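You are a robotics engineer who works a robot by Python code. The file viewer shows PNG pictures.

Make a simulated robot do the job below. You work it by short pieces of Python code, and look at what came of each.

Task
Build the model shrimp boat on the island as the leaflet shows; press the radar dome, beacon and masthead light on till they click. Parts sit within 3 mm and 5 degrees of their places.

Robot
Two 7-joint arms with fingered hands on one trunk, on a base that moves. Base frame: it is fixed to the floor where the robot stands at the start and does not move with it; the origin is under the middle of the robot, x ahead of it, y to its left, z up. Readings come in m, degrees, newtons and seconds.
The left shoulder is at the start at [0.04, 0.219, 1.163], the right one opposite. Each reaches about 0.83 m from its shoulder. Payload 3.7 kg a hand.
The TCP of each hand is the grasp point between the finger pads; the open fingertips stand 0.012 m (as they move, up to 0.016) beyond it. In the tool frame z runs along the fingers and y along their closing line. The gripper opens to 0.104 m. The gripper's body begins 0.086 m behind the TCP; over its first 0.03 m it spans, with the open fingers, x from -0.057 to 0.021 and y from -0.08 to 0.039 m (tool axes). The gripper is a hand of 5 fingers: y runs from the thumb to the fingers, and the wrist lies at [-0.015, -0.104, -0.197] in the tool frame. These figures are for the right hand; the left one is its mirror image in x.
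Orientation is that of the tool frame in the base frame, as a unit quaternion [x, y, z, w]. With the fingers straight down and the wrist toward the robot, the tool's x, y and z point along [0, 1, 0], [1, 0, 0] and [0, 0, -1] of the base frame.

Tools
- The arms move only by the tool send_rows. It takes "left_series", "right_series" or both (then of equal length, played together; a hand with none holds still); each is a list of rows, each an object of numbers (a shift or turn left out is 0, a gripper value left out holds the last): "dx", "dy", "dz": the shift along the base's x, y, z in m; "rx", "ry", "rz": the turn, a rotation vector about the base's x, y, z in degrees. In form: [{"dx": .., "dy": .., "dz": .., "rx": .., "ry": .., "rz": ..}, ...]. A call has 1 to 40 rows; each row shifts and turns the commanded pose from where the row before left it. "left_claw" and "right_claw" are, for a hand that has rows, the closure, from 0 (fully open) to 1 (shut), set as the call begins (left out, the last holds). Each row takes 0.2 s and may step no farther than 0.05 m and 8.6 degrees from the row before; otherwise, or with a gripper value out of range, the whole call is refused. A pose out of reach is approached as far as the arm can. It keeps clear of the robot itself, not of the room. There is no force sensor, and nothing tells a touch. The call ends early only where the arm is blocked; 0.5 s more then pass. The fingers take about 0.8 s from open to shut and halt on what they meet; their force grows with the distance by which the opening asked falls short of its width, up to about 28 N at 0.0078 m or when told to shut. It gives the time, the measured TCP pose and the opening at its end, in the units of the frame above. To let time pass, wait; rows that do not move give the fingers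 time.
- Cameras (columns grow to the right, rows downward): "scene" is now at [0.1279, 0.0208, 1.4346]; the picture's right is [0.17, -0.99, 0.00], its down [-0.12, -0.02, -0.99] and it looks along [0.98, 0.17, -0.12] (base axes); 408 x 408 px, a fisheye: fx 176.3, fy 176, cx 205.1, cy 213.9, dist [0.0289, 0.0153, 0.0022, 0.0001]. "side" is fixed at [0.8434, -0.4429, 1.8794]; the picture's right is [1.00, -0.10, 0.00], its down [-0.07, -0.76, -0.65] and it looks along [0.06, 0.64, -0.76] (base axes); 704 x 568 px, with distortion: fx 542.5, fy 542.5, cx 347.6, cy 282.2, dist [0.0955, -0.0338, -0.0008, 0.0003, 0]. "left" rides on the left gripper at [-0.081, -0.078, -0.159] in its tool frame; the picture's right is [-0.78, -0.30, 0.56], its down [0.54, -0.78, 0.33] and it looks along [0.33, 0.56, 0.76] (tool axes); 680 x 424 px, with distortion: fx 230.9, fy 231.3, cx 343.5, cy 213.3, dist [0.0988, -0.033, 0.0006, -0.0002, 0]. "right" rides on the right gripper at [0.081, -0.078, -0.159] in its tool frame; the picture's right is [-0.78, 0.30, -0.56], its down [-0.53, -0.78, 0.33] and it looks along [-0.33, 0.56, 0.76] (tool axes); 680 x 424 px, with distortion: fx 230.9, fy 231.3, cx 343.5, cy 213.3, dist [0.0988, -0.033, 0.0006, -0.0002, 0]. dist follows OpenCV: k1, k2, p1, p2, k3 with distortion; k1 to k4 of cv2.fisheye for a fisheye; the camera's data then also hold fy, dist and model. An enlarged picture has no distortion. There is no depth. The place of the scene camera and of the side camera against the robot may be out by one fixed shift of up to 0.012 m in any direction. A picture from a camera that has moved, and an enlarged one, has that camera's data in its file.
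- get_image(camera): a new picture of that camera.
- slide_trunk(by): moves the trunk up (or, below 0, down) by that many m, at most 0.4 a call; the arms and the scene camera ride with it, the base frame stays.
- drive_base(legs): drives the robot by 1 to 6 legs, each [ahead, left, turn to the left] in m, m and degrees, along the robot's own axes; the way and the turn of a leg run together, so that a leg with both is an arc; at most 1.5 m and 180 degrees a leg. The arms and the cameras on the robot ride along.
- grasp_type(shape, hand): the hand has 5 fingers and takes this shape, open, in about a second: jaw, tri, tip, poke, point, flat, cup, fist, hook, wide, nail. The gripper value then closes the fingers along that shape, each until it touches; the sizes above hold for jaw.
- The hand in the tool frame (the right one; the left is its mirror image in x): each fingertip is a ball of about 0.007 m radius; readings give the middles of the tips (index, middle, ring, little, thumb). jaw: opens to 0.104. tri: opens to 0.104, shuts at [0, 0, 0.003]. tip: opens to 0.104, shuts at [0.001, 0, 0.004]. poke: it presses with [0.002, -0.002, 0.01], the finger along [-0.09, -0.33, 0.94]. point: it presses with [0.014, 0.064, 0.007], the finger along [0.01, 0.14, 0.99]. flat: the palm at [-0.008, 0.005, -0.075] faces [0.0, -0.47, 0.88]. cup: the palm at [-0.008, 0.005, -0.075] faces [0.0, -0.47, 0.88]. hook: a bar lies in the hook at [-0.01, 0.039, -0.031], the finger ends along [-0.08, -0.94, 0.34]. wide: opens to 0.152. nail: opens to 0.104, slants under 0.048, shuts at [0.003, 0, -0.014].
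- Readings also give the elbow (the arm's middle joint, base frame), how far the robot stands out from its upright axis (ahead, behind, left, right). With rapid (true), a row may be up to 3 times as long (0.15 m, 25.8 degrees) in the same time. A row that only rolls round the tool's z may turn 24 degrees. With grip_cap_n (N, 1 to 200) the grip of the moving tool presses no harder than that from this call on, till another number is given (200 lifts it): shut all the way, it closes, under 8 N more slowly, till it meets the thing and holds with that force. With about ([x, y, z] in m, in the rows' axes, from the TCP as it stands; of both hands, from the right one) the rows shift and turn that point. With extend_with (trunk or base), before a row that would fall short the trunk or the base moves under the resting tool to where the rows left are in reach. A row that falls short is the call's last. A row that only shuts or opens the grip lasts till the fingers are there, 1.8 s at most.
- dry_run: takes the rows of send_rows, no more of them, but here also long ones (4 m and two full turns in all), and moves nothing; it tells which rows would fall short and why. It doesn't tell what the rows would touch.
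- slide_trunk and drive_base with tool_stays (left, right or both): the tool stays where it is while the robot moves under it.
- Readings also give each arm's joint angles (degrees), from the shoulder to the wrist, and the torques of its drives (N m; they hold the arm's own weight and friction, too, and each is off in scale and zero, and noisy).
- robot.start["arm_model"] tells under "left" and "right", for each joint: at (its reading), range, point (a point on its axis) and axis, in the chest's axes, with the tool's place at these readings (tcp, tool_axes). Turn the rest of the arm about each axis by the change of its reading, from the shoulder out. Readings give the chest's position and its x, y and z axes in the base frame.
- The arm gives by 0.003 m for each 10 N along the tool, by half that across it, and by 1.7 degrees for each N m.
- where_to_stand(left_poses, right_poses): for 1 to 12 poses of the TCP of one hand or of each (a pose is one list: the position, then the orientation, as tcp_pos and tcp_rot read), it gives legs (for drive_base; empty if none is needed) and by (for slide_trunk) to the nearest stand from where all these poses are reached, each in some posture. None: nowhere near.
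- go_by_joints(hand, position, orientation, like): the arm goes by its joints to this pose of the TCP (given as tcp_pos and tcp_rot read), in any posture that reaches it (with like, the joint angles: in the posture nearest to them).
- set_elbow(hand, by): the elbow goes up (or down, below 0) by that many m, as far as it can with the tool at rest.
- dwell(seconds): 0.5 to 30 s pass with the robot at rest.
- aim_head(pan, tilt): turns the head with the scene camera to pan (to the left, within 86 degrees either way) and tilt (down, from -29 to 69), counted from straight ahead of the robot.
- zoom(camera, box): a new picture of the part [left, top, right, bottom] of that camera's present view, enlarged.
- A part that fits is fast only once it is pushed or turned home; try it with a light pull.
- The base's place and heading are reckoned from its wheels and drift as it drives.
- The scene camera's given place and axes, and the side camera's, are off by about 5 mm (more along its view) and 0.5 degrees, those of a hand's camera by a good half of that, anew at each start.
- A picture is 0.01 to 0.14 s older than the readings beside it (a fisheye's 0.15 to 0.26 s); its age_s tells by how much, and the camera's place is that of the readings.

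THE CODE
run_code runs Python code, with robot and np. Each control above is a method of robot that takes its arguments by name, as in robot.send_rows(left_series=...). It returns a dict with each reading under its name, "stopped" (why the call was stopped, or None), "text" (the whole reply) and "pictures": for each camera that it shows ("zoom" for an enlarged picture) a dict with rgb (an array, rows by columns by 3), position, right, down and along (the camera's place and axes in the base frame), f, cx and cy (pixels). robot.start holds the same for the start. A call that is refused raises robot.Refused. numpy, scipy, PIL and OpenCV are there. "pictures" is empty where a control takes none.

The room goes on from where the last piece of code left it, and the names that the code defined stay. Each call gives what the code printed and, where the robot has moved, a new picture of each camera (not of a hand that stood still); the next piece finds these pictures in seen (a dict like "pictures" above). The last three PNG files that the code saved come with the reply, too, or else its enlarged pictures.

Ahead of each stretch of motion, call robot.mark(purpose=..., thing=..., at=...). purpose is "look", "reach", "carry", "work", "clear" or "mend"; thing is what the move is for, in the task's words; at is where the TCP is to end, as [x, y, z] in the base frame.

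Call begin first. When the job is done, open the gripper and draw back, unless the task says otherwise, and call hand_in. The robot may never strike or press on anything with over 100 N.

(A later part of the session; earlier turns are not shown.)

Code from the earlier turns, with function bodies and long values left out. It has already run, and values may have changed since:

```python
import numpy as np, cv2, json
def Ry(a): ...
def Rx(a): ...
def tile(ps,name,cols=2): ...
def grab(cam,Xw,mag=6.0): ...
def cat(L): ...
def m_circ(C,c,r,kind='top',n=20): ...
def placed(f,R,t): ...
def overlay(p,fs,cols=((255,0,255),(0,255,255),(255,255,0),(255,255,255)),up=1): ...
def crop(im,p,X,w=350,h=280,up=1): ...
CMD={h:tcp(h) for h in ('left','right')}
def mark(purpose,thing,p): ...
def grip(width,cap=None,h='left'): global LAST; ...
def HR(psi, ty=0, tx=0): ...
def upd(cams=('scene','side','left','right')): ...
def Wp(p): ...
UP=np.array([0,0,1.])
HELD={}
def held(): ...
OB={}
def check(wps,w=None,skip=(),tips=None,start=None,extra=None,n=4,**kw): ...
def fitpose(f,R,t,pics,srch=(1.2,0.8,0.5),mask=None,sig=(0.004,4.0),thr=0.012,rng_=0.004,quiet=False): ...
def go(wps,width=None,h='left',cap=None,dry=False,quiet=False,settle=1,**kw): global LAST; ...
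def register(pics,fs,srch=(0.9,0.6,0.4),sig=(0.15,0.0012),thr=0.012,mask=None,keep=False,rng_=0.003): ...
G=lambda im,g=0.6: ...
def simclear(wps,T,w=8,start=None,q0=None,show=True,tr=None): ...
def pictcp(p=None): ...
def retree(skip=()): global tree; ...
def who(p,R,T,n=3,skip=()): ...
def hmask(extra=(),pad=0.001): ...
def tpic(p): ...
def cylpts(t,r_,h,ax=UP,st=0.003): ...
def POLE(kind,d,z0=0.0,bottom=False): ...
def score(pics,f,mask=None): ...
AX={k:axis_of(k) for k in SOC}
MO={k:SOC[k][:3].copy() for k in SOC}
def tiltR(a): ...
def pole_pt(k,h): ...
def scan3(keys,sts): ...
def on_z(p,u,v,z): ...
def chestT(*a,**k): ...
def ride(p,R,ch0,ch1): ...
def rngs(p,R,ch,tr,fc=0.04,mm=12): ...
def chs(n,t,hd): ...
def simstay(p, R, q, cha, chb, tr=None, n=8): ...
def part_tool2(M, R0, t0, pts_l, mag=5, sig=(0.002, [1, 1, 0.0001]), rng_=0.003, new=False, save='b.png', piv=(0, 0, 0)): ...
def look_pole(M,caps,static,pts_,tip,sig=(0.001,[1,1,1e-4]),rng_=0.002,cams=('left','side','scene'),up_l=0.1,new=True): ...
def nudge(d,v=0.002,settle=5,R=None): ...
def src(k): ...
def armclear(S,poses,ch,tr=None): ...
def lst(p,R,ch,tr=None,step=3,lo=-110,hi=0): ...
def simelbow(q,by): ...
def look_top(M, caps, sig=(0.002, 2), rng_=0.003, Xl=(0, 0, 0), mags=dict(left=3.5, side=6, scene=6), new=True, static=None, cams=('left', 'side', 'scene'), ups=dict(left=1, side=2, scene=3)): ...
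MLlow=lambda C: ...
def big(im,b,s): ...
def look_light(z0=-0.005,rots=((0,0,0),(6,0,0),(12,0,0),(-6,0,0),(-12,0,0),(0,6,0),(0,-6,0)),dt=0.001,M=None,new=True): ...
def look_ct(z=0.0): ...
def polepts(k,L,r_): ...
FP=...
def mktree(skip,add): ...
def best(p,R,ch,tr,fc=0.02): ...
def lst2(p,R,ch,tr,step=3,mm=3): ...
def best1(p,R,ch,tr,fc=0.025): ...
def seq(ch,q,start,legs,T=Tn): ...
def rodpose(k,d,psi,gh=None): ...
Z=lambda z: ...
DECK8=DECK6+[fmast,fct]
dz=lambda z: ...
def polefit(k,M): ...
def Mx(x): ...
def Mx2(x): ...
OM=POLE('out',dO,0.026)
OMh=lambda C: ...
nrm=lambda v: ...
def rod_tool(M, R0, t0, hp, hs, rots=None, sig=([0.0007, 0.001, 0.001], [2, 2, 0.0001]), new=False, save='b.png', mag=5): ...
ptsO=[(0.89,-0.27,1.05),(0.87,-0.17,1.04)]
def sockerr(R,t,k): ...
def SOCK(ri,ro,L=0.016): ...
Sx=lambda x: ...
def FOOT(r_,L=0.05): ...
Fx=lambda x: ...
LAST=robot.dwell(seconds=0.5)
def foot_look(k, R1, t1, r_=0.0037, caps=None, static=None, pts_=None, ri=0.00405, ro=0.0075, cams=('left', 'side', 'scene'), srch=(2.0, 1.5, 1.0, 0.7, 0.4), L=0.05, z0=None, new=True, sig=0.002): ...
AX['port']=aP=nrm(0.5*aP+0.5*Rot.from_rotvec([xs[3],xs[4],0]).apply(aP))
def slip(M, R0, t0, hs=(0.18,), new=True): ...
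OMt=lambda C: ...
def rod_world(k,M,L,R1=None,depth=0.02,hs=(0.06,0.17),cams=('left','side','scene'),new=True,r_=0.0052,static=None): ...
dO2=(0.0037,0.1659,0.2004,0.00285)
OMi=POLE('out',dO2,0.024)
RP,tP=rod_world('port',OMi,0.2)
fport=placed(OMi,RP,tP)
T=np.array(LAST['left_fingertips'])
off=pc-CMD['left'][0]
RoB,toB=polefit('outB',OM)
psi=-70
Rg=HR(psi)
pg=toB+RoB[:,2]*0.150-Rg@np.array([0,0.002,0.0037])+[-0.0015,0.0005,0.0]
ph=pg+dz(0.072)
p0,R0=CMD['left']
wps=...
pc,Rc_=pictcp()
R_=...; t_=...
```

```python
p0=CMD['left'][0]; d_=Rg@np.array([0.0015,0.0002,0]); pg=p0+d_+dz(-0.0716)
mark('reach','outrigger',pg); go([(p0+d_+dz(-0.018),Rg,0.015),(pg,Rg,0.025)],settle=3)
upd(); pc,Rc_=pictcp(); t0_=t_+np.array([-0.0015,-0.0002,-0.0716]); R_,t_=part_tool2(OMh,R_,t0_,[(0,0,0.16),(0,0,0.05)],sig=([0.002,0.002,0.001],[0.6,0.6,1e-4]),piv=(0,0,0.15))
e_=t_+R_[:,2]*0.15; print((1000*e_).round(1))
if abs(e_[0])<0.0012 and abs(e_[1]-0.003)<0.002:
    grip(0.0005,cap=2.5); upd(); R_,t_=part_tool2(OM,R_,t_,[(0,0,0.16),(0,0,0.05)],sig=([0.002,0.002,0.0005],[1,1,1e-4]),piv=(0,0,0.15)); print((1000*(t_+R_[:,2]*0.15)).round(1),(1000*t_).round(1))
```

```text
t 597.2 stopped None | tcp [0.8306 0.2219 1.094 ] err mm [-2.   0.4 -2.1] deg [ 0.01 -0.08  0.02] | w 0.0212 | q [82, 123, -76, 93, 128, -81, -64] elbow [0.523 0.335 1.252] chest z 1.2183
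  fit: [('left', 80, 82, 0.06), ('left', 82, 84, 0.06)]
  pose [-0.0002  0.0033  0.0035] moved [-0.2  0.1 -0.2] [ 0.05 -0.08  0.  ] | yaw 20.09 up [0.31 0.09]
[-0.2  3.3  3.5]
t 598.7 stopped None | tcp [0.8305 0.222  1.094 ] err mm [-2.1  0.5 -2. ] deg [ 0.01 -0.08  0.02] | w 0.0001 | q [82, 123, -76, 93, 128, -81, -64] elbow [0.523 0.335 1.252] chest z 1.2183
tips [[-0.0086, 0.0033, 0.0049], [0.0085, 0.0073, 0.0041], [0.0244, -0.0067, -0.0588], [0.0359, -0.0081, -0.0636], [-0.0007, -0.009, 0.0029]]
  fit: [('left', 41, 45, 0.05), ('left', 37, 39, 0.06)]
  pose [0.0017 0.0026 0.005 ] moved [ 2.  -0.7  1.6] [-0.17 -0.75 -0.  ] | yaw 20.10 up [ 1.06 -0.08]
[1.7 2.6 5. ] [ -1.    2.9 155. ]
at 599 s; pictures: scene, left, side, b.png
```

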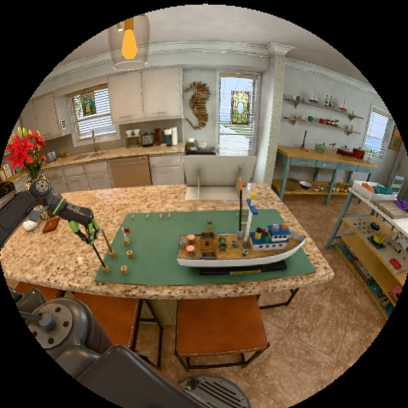

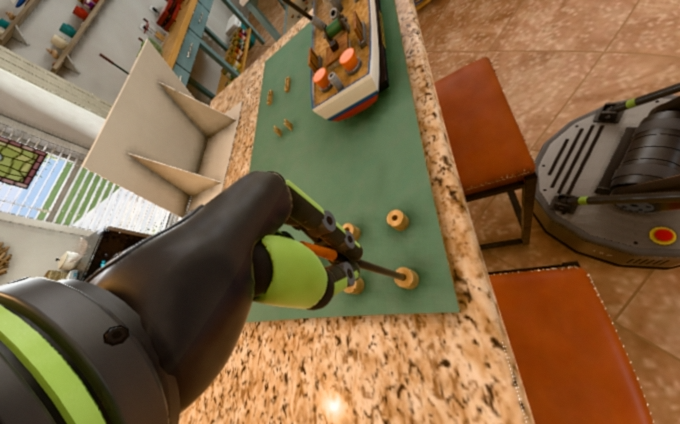

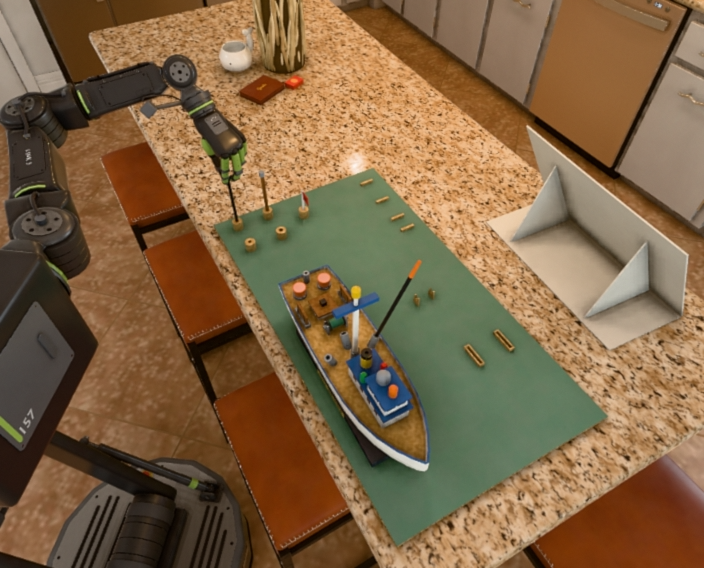

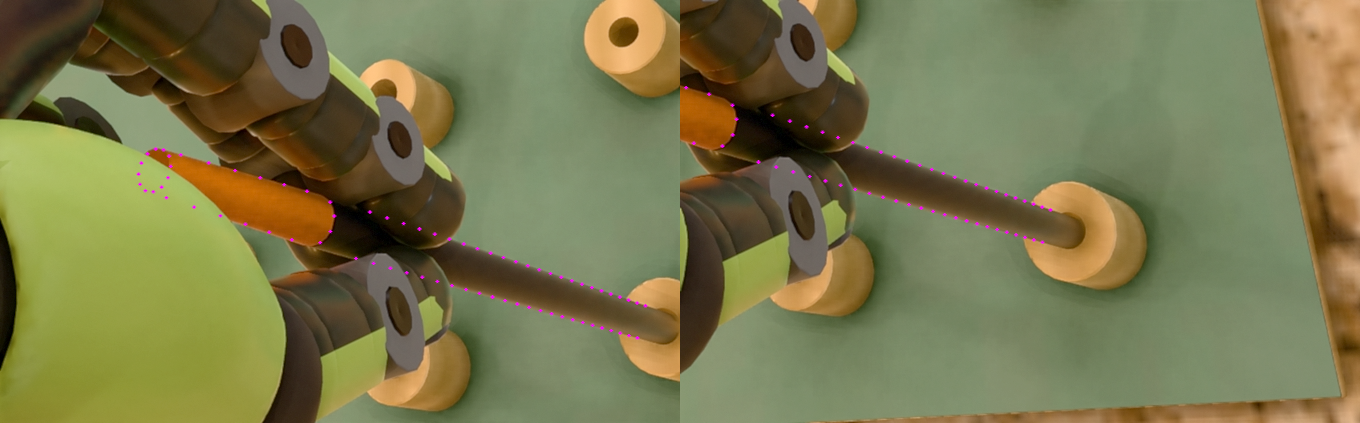

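```python
HELD['R']=R_.copy(); HELD['t']=t_.copy(); OB.pop('outB_rod'); retree(); T=np.array(LAST['left_fingertips'])
p0,R0=CMD['left']; a0=held()[0][:,2]; print(a0.round(3))
mark('carry','outrigger',rodpose('stbd',-0.0205,-105)[0]); go([(p0+0.013*(a0+UP)/2,R0,0.008)],settle=1)
slip(OMt,R_,t_); print(LAST['left_fingertips'])
R_,t_=part_tool2(OM,HELD['R'],HELD['t'],[(0,0,0.16),(0,0,0.05)],sig=([0.001,0.001,0.002],[1,1,1e-4]),piv=(0,0,0.15),rng_=0.002); print((1000*(t_+R_[:,2]*0.15)).round(1),(1000*t_).round(1))
```

```text
[0.017 0.008 1.   ]
t 599.7 stopped None | tcp [0.8303 0.2213 1.1077] err mm [-2.3 -0.3 -1.4] deg [ 0.01 -0.08  0.02] | w 0.0001 | q [82, 122, -73, 93, 128, -82, -63] elbow [0.523 0.334 1.255] chest z 1.2183
  slid mm 12.0 score 3.9
[[-0.0084, -0.0013, 0.003], [0.0094, 0.005, 0.0038], [0.0254, -0.0057, -0.06], [0.0356, -0.0071, -0.0648], [-0.0007, -0.009, 0.0029]]
  fit: [('left', 37, 38, 0.06), ('left', 37, 37, 0.07)]
  pose [0.0053 0.0047 0.0082] moved [3.6 2.  3.1] [ 0.48 -1.44  0.  ] | yaw 20.10 up [2.5 0.4]
[5.3 4.7 8.2] [ -1.2   3.6 158. ]
at 600 s; pictures: scene, left, side, b.png
```

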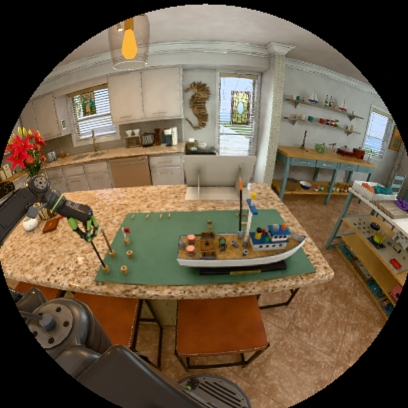

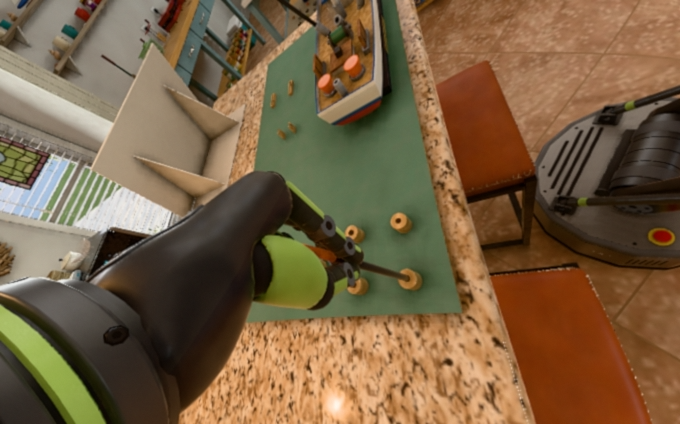

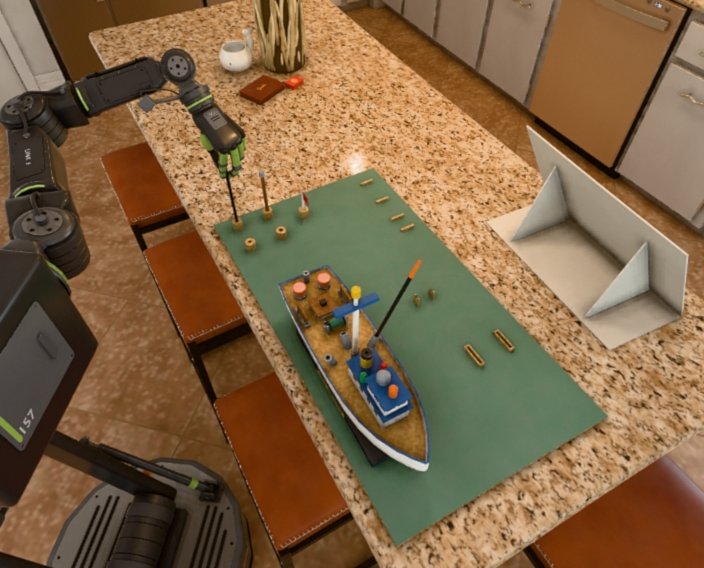

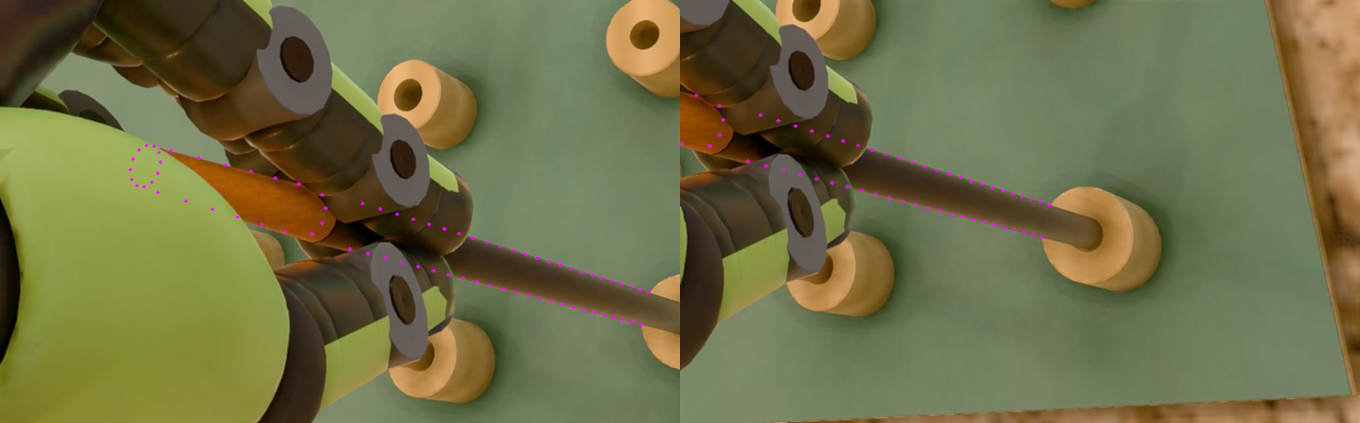

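```python
mark('mend','outrigger',p0); go([(p0,R0,0.008)],settle=0); print(LAST['left_fingertips']); grip(0.016)
upd(); pc,Rc_=pictcp(); Rb_=Rx(0)@np.diag([1.,-1,-1])
R_,t_=part_tool2(OMh,Rc_.T@RoB,np.array([0,0.0033,0.1535]),[(0,0,0.16),(0,0,0.05)],sig=([0.002,0.002,0.001],[1.0,1.0,1e-4]),piv=(0,0,0.15))
e_=t_+R_[:,2]*0.15; print((1000*e_).round(1),(1000*t_).round(1))
```

```text
t 600.7 stopped None | tcp [0.8312 0.2212 1.0954] err mm [-1.4 -0.3 -0.7] deg [ 0.01 -0.08  0.02] | w 0.0001 | q [82, 122, -76, 93, 128, -81, -64] elbow [0.522 0.336 1.252] chest z 1.2183
[[-0.0084, -0.0013, 0.003], [0.0094, 0.005, 0.0038], [0.0254, -0.0057, -0.06], [0.0356, -0.0071, -0.0648], [-0.0007, -0.009, 0.0029]]
t 602.0 stopped None | tcp [0.8311 0.221  1.0954] err mm [-1.4 -0.5 -0.7] deg [ 0.01 -0.08  0.02] | w 0.016 | q [82, 122, -76, 93, 128, -81, -64] elbow [0.522 0.336 1.252] chest z 1.2183
tips [[-0.0098, 0.0147, 0.0037], [0.0088, 0.0147, 0.0037], [0.0258, -0.0072, -0.0568], [0.0373, -0.0073, -0.0633], [0.0, -0.0154, 0.0028]]
  fit: [('left', 16, 19, 0.05), ('left', 34, 40, 0.05)]
  pose [-0.0008  0.0019  0.0032] moved [-2.2 -1.3 -0.3] [-0.23  0.02 -0.  ] | yaw 20.13 up [ 0.5  -0.27]
[-0.8  1.9  3.2] [ -2.1   2.6 153.2]
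at 602 s; pictures: scene, left, side, b.png
```

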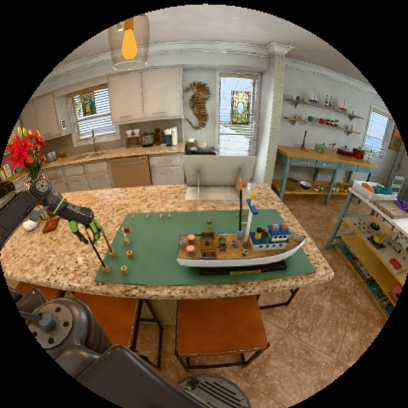

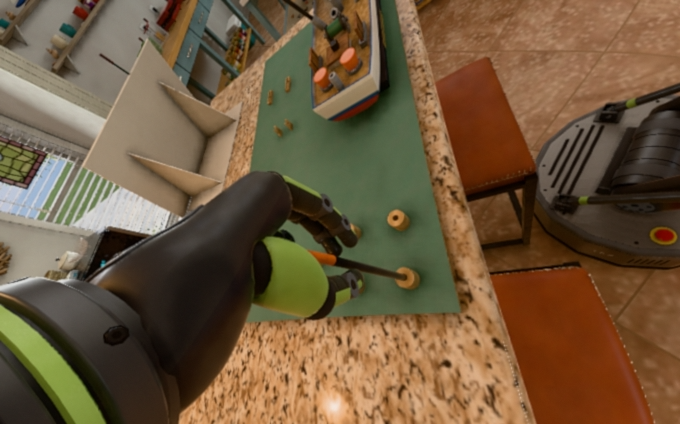

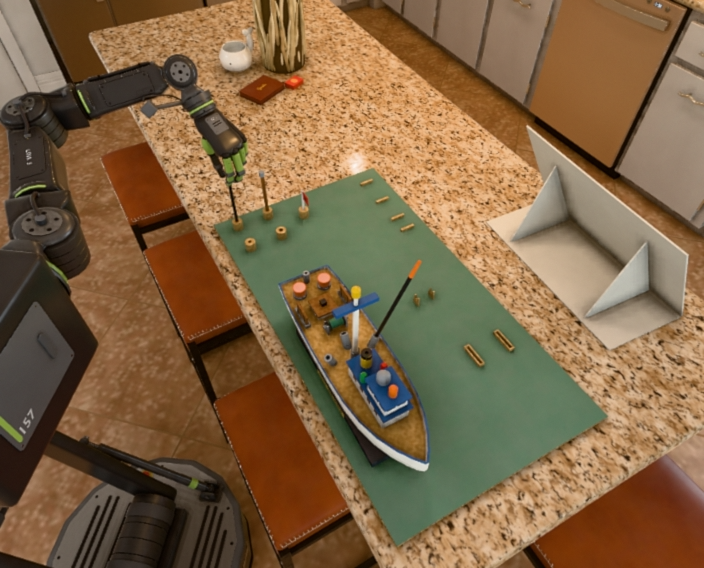

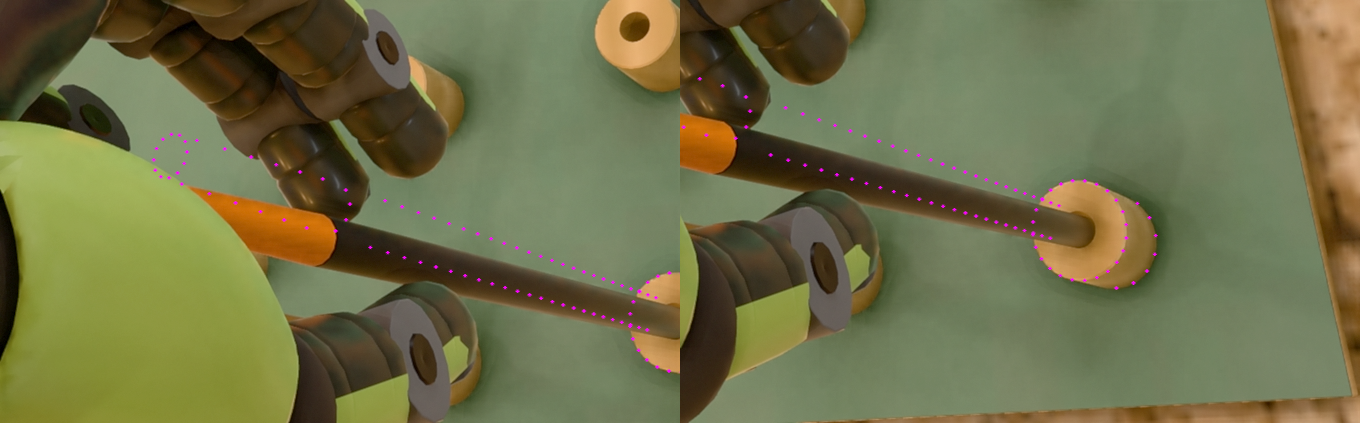

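```python
def rod_inholder(M,R0,t0,hs=(0.16,0.05),hp=0.15,new=False,span=3.5):
    if new: upd()
    pc,Rc_=pictcp(); Mp=placed(M,np.eye(3),[0,0,-0.011]); p0s=[grab('left',pc+Rc_@(t0+R0[:,2]*h),5) for h in hs]; ps=[tpic(p) for p in p0s]; hm=hmask(); qs={id(p):(p0,Wp(p0)) for p,p0 in zip(ps,p0s)}
    mask=lambda pp,q,P,uv: hm(*qs[id(pp)],P@Rc_.T+pc,uv); tp=t0+0.011*R0[:,2]; c=[]
    for a in np.arange(-span,span+0.1,0.25):
        for b in np.arange(-span,span+0.1,0.25): c.append((score(ps,placed(Mp,Rx(a)@Ry(b)@R0,tp),mask),a,b))
    c.sort(reverse=True); out=[]
    for s,a,b in c[:5]:
        R,t=fitpose(Mp,Rx(a)@Ry(b)@R0,tp,ps,mask=mask,sig=(0.0003,[1,1,1e-4]),rng_=0,quiet=True,srch=(1.0,0.7,0.4)); out.append((score(ps,placed(Mp,R,t),mask),R,t-0.011*R[:,2]))
    print('  ',[(round(s),(1000*(t+hp*R[:,2])).round(1).tolist()) for s,R,t in out]); s,R,t=max(out,key=lambda o:o[0])
    tile([G(overlay(p,[placed(M,R,t)]),0.75) for p in ps[:2]],'b.png',2); return R,t
OM=POLE('out',(0.0038,0.1659,0.2004,0.00288),0.026)
R_,t_=rod_inholder(OM,R_,t_); print(np.degrees(R_[:2,2]))
```

```text
[(69, [2.8, -1.1, 3.4]), (69, [2.8, -1.1, 3.4]), (66, [8.3, 3.5, 3.6]), (64, [-1.9, -5.1, 3.5]), (66, [6.4, 1.9, 3.5])]
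[ 1.9521 -1.4724]
at 602 s; pictures: b.png
```

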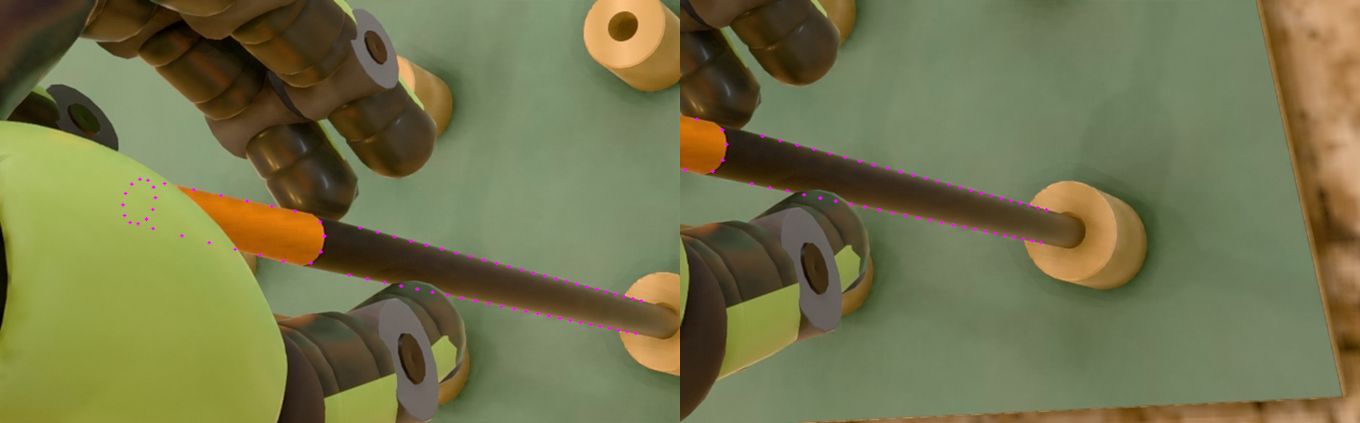

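```python
e_=t_+R_[:,2]*0.15; dl=np.array([e_[0]-0.0001,e_[1]-0.0007,0]); nudge(R0@dl,v=0.002,settle=3)
R_,t_=rod_inholder(OM,R_,t_-dl,new=True,span=1.0)
R3,t3=part_tool2(OMh,Rx(0)@Rc_.T@RoB,t_,[(0,0,0.02)],sig=([0.002,0.002,0.001],[1e-3,1e-3,1e-4]),piv=(0,0,0.011),save=None)
print('pinch point',(1000*(t_+R_[:,2]*0.15)).round(1))
```

```text
t 603.3 stopped None | tcp [0.8322 0.2226 1.0949] err mm [-2.3 -1.5 -1.2] deg [ 0.01 -0.08  0.02] | w 0.016 | q [82, 122, -76, 92, 128, -81, -64] elbow [0.525 0.334 1.25 ] chest z 1.2183
   [(67, [4.0, 3.6, 3.6]), (67, [3.8, 3.4, 3.6]), (72, [2.9, 2.6, 3.6]), (70, [4.4, 4.6, 14.4]), (74, [1.0, 0.9, 3.5])]
  fit: [('left', 30, 32, 0.03)]
  pose [-0.0041  0.0043  0.1419] moved [ 0.5 -0.  -0.5] [0. 0. 0.] | yaw 20.13 up [ 0.53 -0.04]
pinch point [1.  0.9 3.5]
at 603 s; pictures: scene, side, b.png
```

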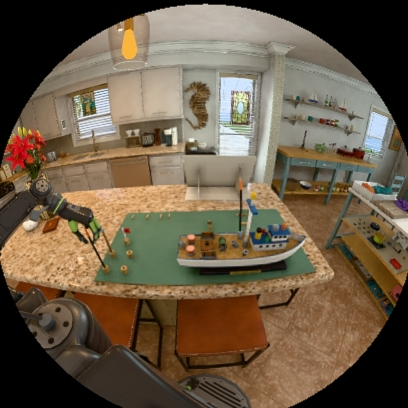

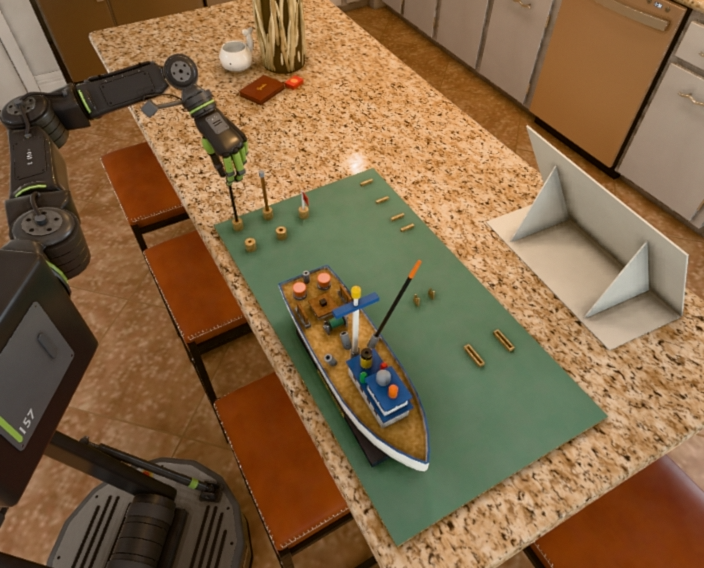

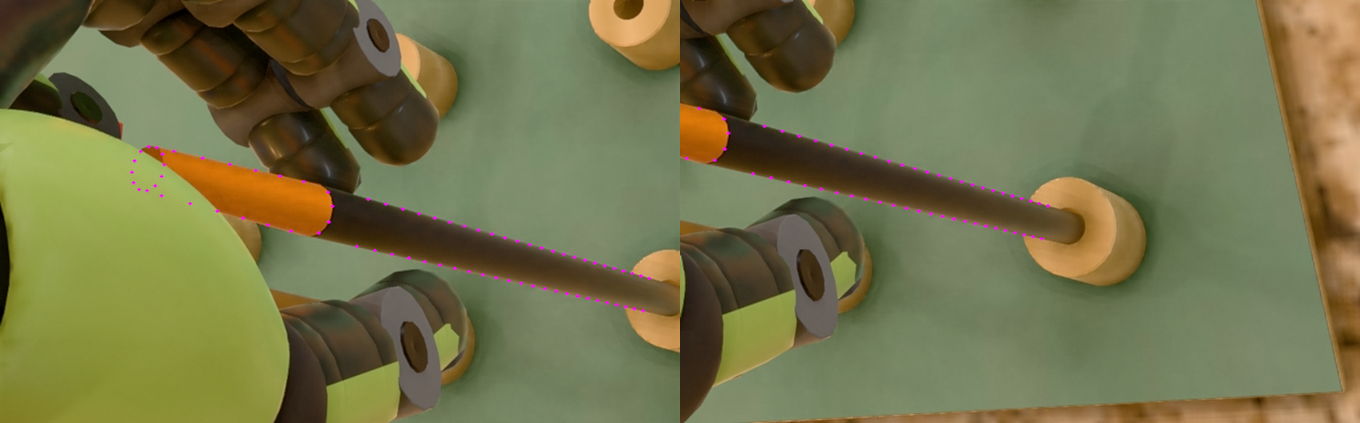

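```python
dl=np.array([0.0011,0.0002,0]); nudge(R0@dl,v=0.002,settle=3)
R_,t_=rod_inholder(OM,R_,t_-dl,new=True,span=0.5); e_=t_+R_[:,2]*0.15; print('pinch point',(1000*e_).round(1))
if abs(e_[0])<0.0006 and e_[1]<0.0016:
    grip(0.0005,cap=2); LAST=robot.dwell(seconds=0.5); print(LAST['left_fingertips'])
    R_,t_=rod_inholder(OM,R_,t_,new=True,span=2.5); print('pinch point',(1000*(t_+R_[:,2]*0.15)).round(1))
```

```text
t 604.2 stopped None | tcp [0.8336 0.2234 1.0947] err mm [-2.  -0.9 -1.4] deg [ 0.01 -0.08  0.02] | w 0.016 | q [82, 122, -76, 92, 128, -81, -64] elbow [0.527 0.334 1.252] chest z 1.2183
   [(73, [1.8, 1.8, 3.6]), (78, [0.1, 0.2, 3.6]), (78, [0.1, 0.2, 3.6]), (78, [0.1, 0.2, 3.6]), (78, [0.1, 0.2, 3.6])]
pinch point [0.1 0.2 3.6]
t 605.5 stopped None | tcp [0.8336 0.2234 1.0948] err mm [-2.  -0.9 -1.3] deg [ 0.01 -0.08  0.02] | w 0.0 | q [82, 122, -76, 92, 128, -81, -64] elbow [0.527 0.334 1.252] chest z 1.2183
tips [[-0.0086, 0.0054, 0.005], [0.008, 0.005, 0.0038], [0.0246, -0.0074, -0.0579], [0.0364, -0.0084, -0.0642], [-0.0004, -0.0081, 0.0039]]
[[-0.0086, 0.0054, 0.005], [0.0082, 0.0029, 0.004], [0.0246, -0.0074, -0.0579], [0.0364, -0.0084, -0.0642], [-0.0004, -0.0081, 0.0039]]
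   [(54, [-4.8, -1.6, 3.8]), (62, [2.3, 5.8, 16.6]), (56, [-2.6, 0.6, 3.7]), (53, [-3.1, 0.2, 3.7]), (55, [-2.2, 1.0, 3.7])]
pinch point [ 2.3  5.8 16.6]
at 606 s; pictures: scene, left, side, b.png
```

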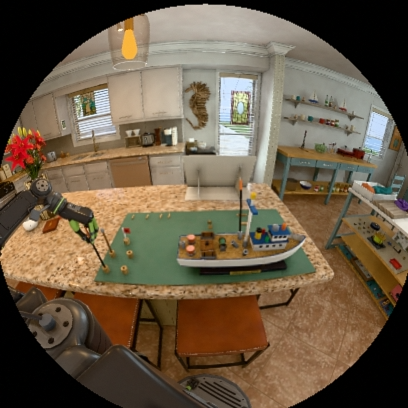

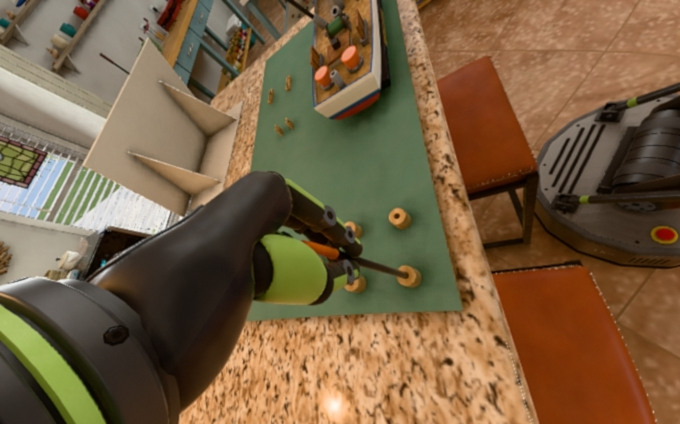

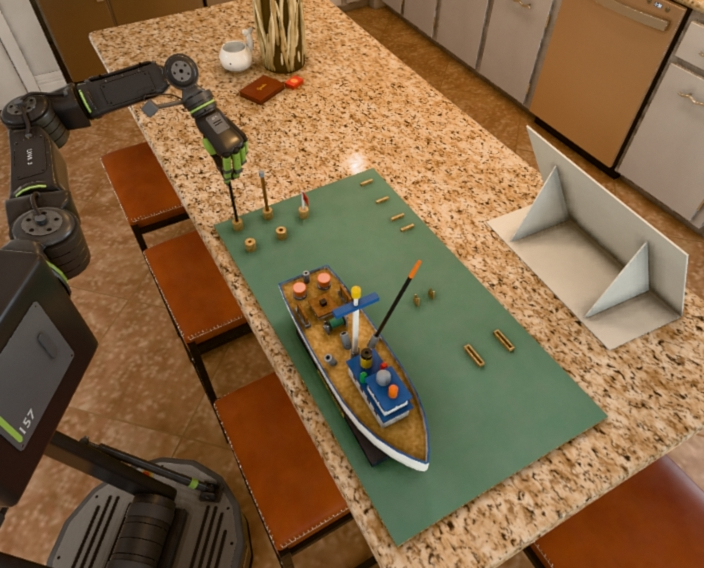

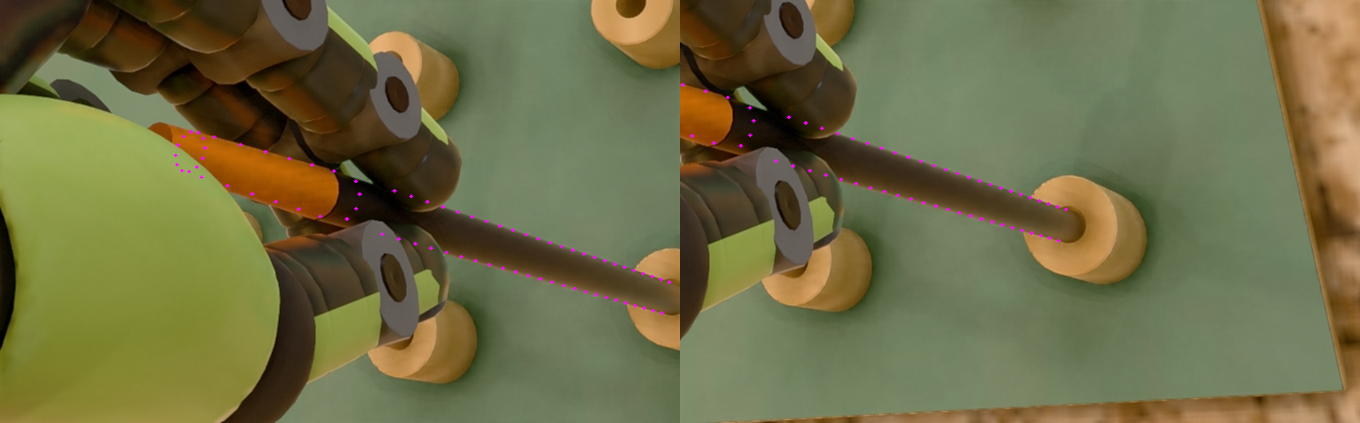

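```python
mark('mend','outrigger',CMD['left'][0]); print(LAST['left_fingertips']); grip(0.016)
t_h=np.array([-0.0052,0.0037,0.1535]); Rv=pictcp()[1].T
R3,t3=part_tool2(lambda C:cat([m_circ(C,(0,0,0.02235),0.01177,'top',32),m_circ(C,(0,0,0),0.01177,'bottom',24)]),Rv,t_h,[(0,0,0.02)],sig=([0.002,0.002,0.0003],[1e-3,1e-3,1e-4]),piv=(0,0,0.011),save=None,new=True); print('holder',(1000*t3).round(1))
def rod_inholder(M,R0,t0,hs=(0.16,0.05),hp=0.15,new=False,span=3.0,st=0.25):
    if new: upd()
    pc,Rc_=pictcp(); Mp=placed(M,np.eye(3),[0,0,-0.011]); p0s=[grab('left',pc+Rc_@(t0+R0[:,2]*h),5) for h in hs]; ps=[tpic(p) for p in p0s]; hm=hmask(); qs={id(p):(p0,Wp(p0)) for p,p0 in zip(ps,p0s)}
    mask=lambda pp,q,P,uv: hm(*qs[id(pp)],P@Rc_.T+pc,uv); tp=t0+0.011*R0[:,2]; c=[]
    for a in np.arange(-span,span+0.01,st):
        for b in np.arange(-span,span+0.01,st): c.append((score(ps,placed(Mp,Rx(a)@Ry(b)@R0,tp),mask),a,b))
    c.sort(reverse=True); out=[]
    for s,a,b in c[:8]:
        R,t=fitpose(Mp,Rx(a)@Ry(b)@R0,tp,ps,mask=mask,sig=([0.0002,0.0002,0.00002],[1,1,1e-4]),rng_=0,quiet=True,srch=(1.0,0.7,0.4)); out.append((score(ps,placed(Mp,R,t),mask),R,t-0.011*R[:,2]))
    out.sort(key=lambda o:-o[0]); print('  ',[(round(s),(1000*(t+hp*R[:,2])).round(1).tolist()) for s,R,t in out[:5]]); s,R,t=out[0]
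    tile([G(overlay(p,[placed(M,R,t)]),0.75) for p in ps[:2]],'b.png',2); return R,t
OM2=lambda C:cat([OM(C),m_circ(C,(0,0,0.1659),0.0038,'front',40),m_circ(C,(0,0,0.2004),0.00288,'top',30)])
R_,t_=rod_inholder(OM2,Rv,t3); e_=t_+R_[:,2]*0.15
```

```text
[[-0.0086, 0.0054, 0.005], [0.0082, 0.0029, 0.004], [0.0246, -0.0074, -0.0579], [0.0364, -0.0084, -0.0642], [-0.0004, -0.0081, 0.0039]]
t 607.0 stopped None | tcp [0.8336 0.2234 1.0947] err mm [-2.  -0.9 -1.4] deg [ 0.01 -0.08  0.02] | w 0.0174 | q [82, 122, -76, 92, 128, -81, -64] elbow [0.527 0.334 1.252] chest z 1.2183
tips [[-0.0098, 0.0155, 0.0032], [0.0078, 0.0151, 0.0038], [0.0251, -0.0073, -0.056], [0.0367, -0.0087, -0.0618], [0.0001, -0.0155, 0.0031]]
  fit: [('left', 35, 36, 0.03)]
  pose [-0.0047  0.0037  0.1423] moved [ 0.4 -0.  -0.2] [ 0. -0. -0.] | yaw 20.11 up [0.19 0.09]
holder [ -4.8   3.7 153.3]
   [(123, [-1.0, 0.3, 3.4]), (123, [-1.0, 0.3, 3.4]), (85, [-2.4, -0.9, 3.4]), (83, [1.2, 2.2, 3.5]), (82, [0.4, 1.5, 3.4])]
at 607 s; pictures: scene, left, side, b.png
```

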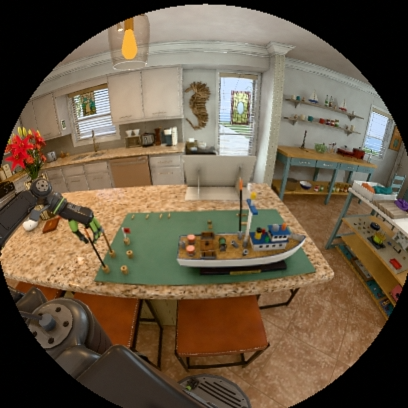

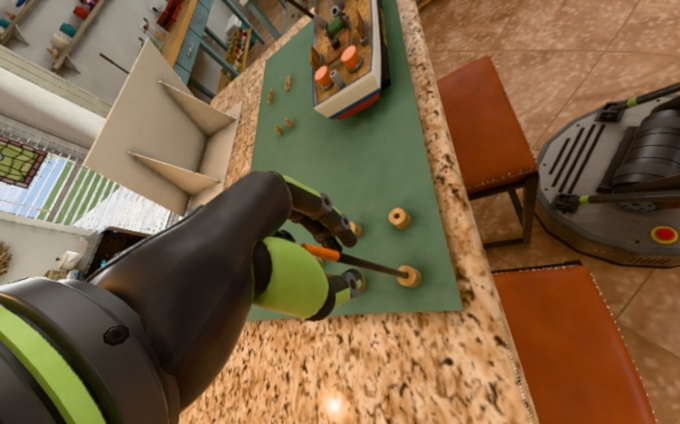

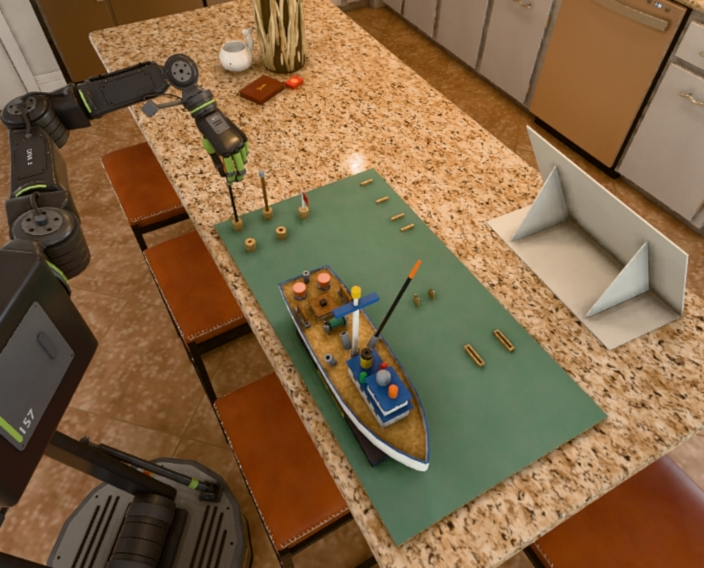

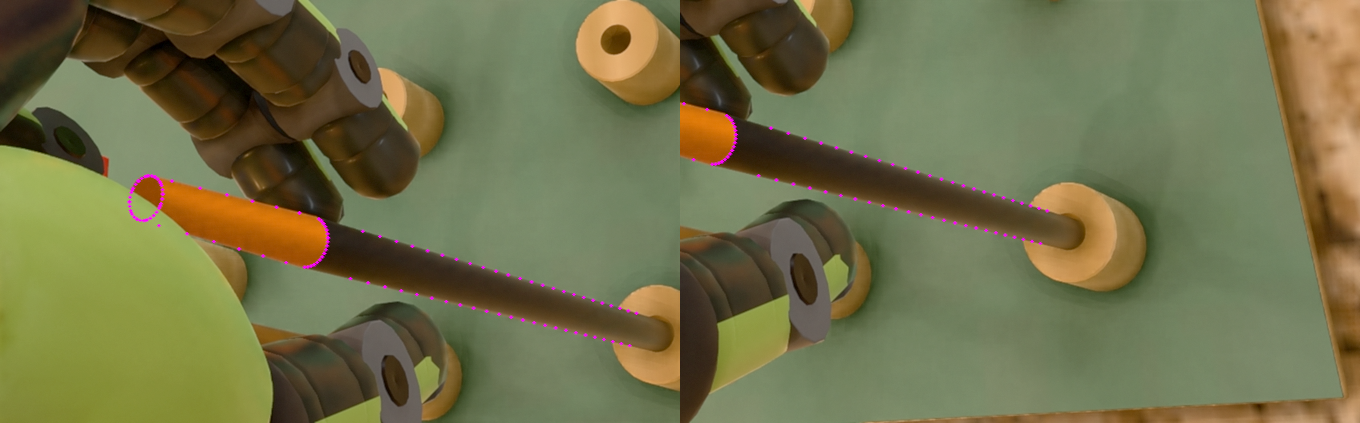

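```python
dl=np.array([e_[0]+0.0048,e_[1]-0.0002,0]); nudge(R0@dl,v=0.002,settle=3)
R_,t_=rod_inholder(OM2,R_,t_-dl,new=True,span=0.75); e_=t_+R_[:,2]*0.15; print('pinch point',(1000*e_).round(1))
if abs(e_[0]+0.0048)<0.0011:
    grip(0.0005,cap=3); R_,t_=rod_inholder(OM2,R_,t_,new=True,span=2.0); print('pinch point',(1000*(t_+R_[:,2]*0.15)).round(1))
```

```text
t 608.3 stopped None | tcp [0.8369 0.2251 1.094 ] err mm [-2.3 -0.4 -2.1] deg [ 0.01 -0.08  0.02] | w 0.0178 | q [82, 121, -76, 91, 128, -81, -65] elbow [0.526 0.333 1.251] chest z 1.2183
   [(153, [-4.5, 1.2, 3.4]), (152, [-4.5, 1.2, 3.4]), (152, [-4.5, 1.2, 3.4]), (152, [-4.5, 1.2, 3.4]), (152, [-4.5, 1.2, 3.4])]
pinch point [-4.5  1.2  3.4]
t 609.8 stopped None | tcp [0.8368 0.225  1.0945] err mm [-2.4 -0.6 -1.6] deg [ 0.01 -0.08  0.02] | w 0.0 | q [82, 122, -76, 91, 128, -81, -65] elbow [0.526 0.333 1.251] chest z 1.2183
tips [[-0.0089, 0.0076, 0.0055], [0.0075, 0.0028, 0.0029], [0.0247, -0.0071, -0.0601], [0.0375, -0.0082, -0.0651], [-0.0002, -0.0089, 0.0036]]
   [(126, [-4.5, 0.2, 3.4]), (126, [-4.5, 0.2, 3.4]), (126, [-4.5, 0.2, 3.4]), (90, [-6.4, -1.4, 3.4]), (85, [-9.1, -3.8, 3.5])]
pinch point [-4.5  0.2  3.4]
at 610 s; pictures: scene, left, side, b.png
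```

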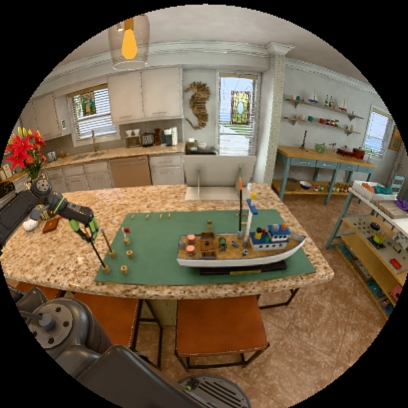

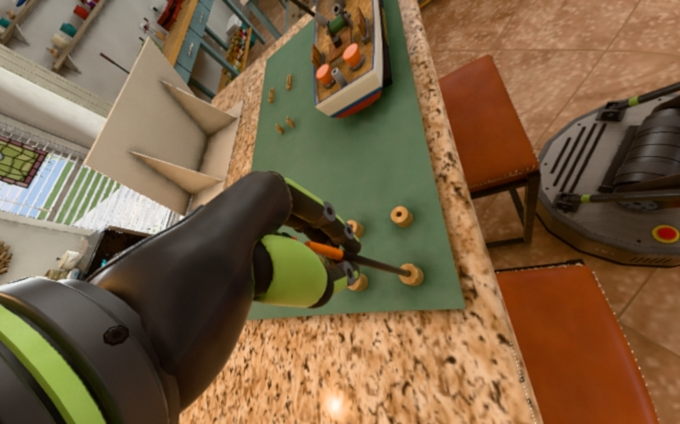

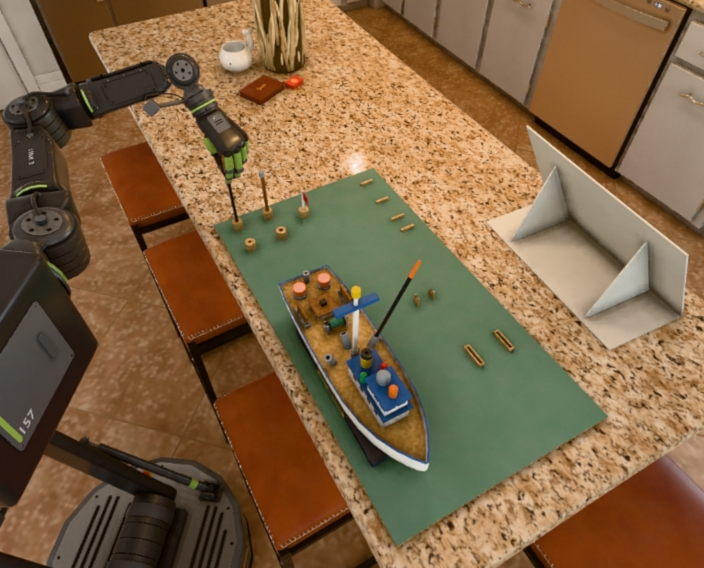

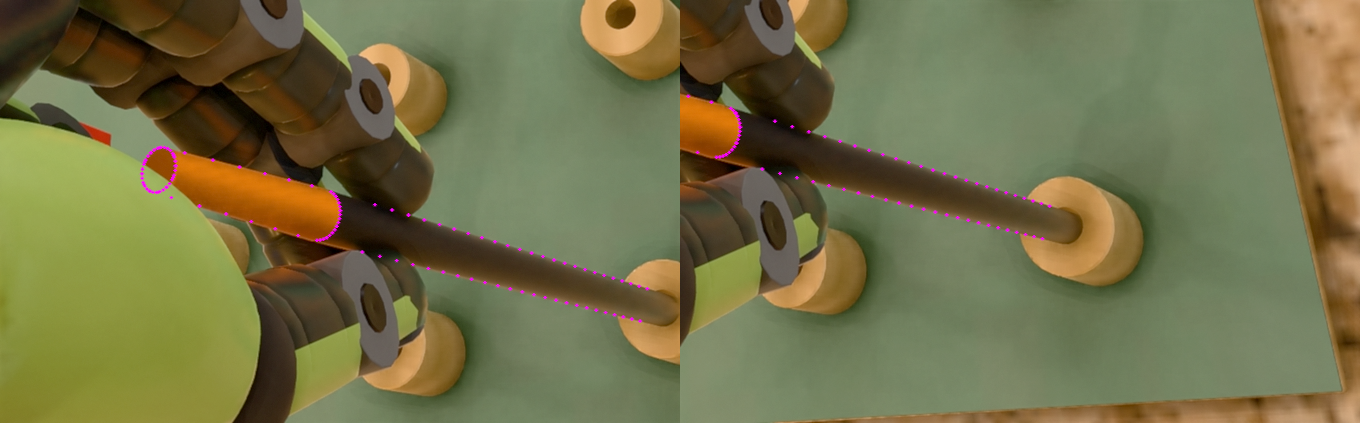

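```python
HELD['R']=R_.copy(); HELD['t']=t_.copy(); p0,R0=CMD['left']; a0=held()[0][:,2]; print(a0.round(3))
mark('carry','outrigger',rodpose('stbd',-0.0205,-135)[0]); go([(p0+0.013*(a0+UP)/2,R0,0.008)],settle=2); print(LAST['left_fingertips']); T=np.array(LAST['left_fingertips'])
slip(OMt,R_,t_)
R_,t_=part_tool2(OM2,HELD['R'],HELD['t'],[(0,0,0.16),(0,0,0.05)],sig=([0.001,0.001,0.0003],[1,1,1e-4]),piv=(0,0,0.15),rng_=0.0); print((1000*(t_+R_[:,2]*0.15)).round(1),(1000*t_).round(1))
```

```text
[0.024 0.034 0.999]
t 611.0 stopped None | tcp [0.8365 0.2241 1.1087] err mm [-2.9 -1.6 -0.4] deg [ 0.01 -0.08  0.02] | w 0.0 | q [82, 121, -73, 91, 128, -83, -64] elbow [0.532 0.333 1.253] chest z 1.2183
[[-0.0089, 0.0076, 0.0055], [0.0075, 0.0028, 0.0029], [0.0251, -0.0064, -0.0607], [0.0369, -0.0076, -0.0656], [-0.0002, -0.0089, 0.0036]]
  slid mm -0.25 score 6.1
  fit: [('left', 60, 62, 0.05), ('left', 58, 58, 0.05)]
  pose [-0.0045 -0.0001  0.0035] moved [-0.1 -0.3  0.1] [0.21 0.02 0.  ] | yaw 20.15 up [ 1.91 -1.14]
[-4.5 -0.1  3.5] [ -9.5   2.9 153.4]
at 611 s; pictures: scene, left, side, b.png
```

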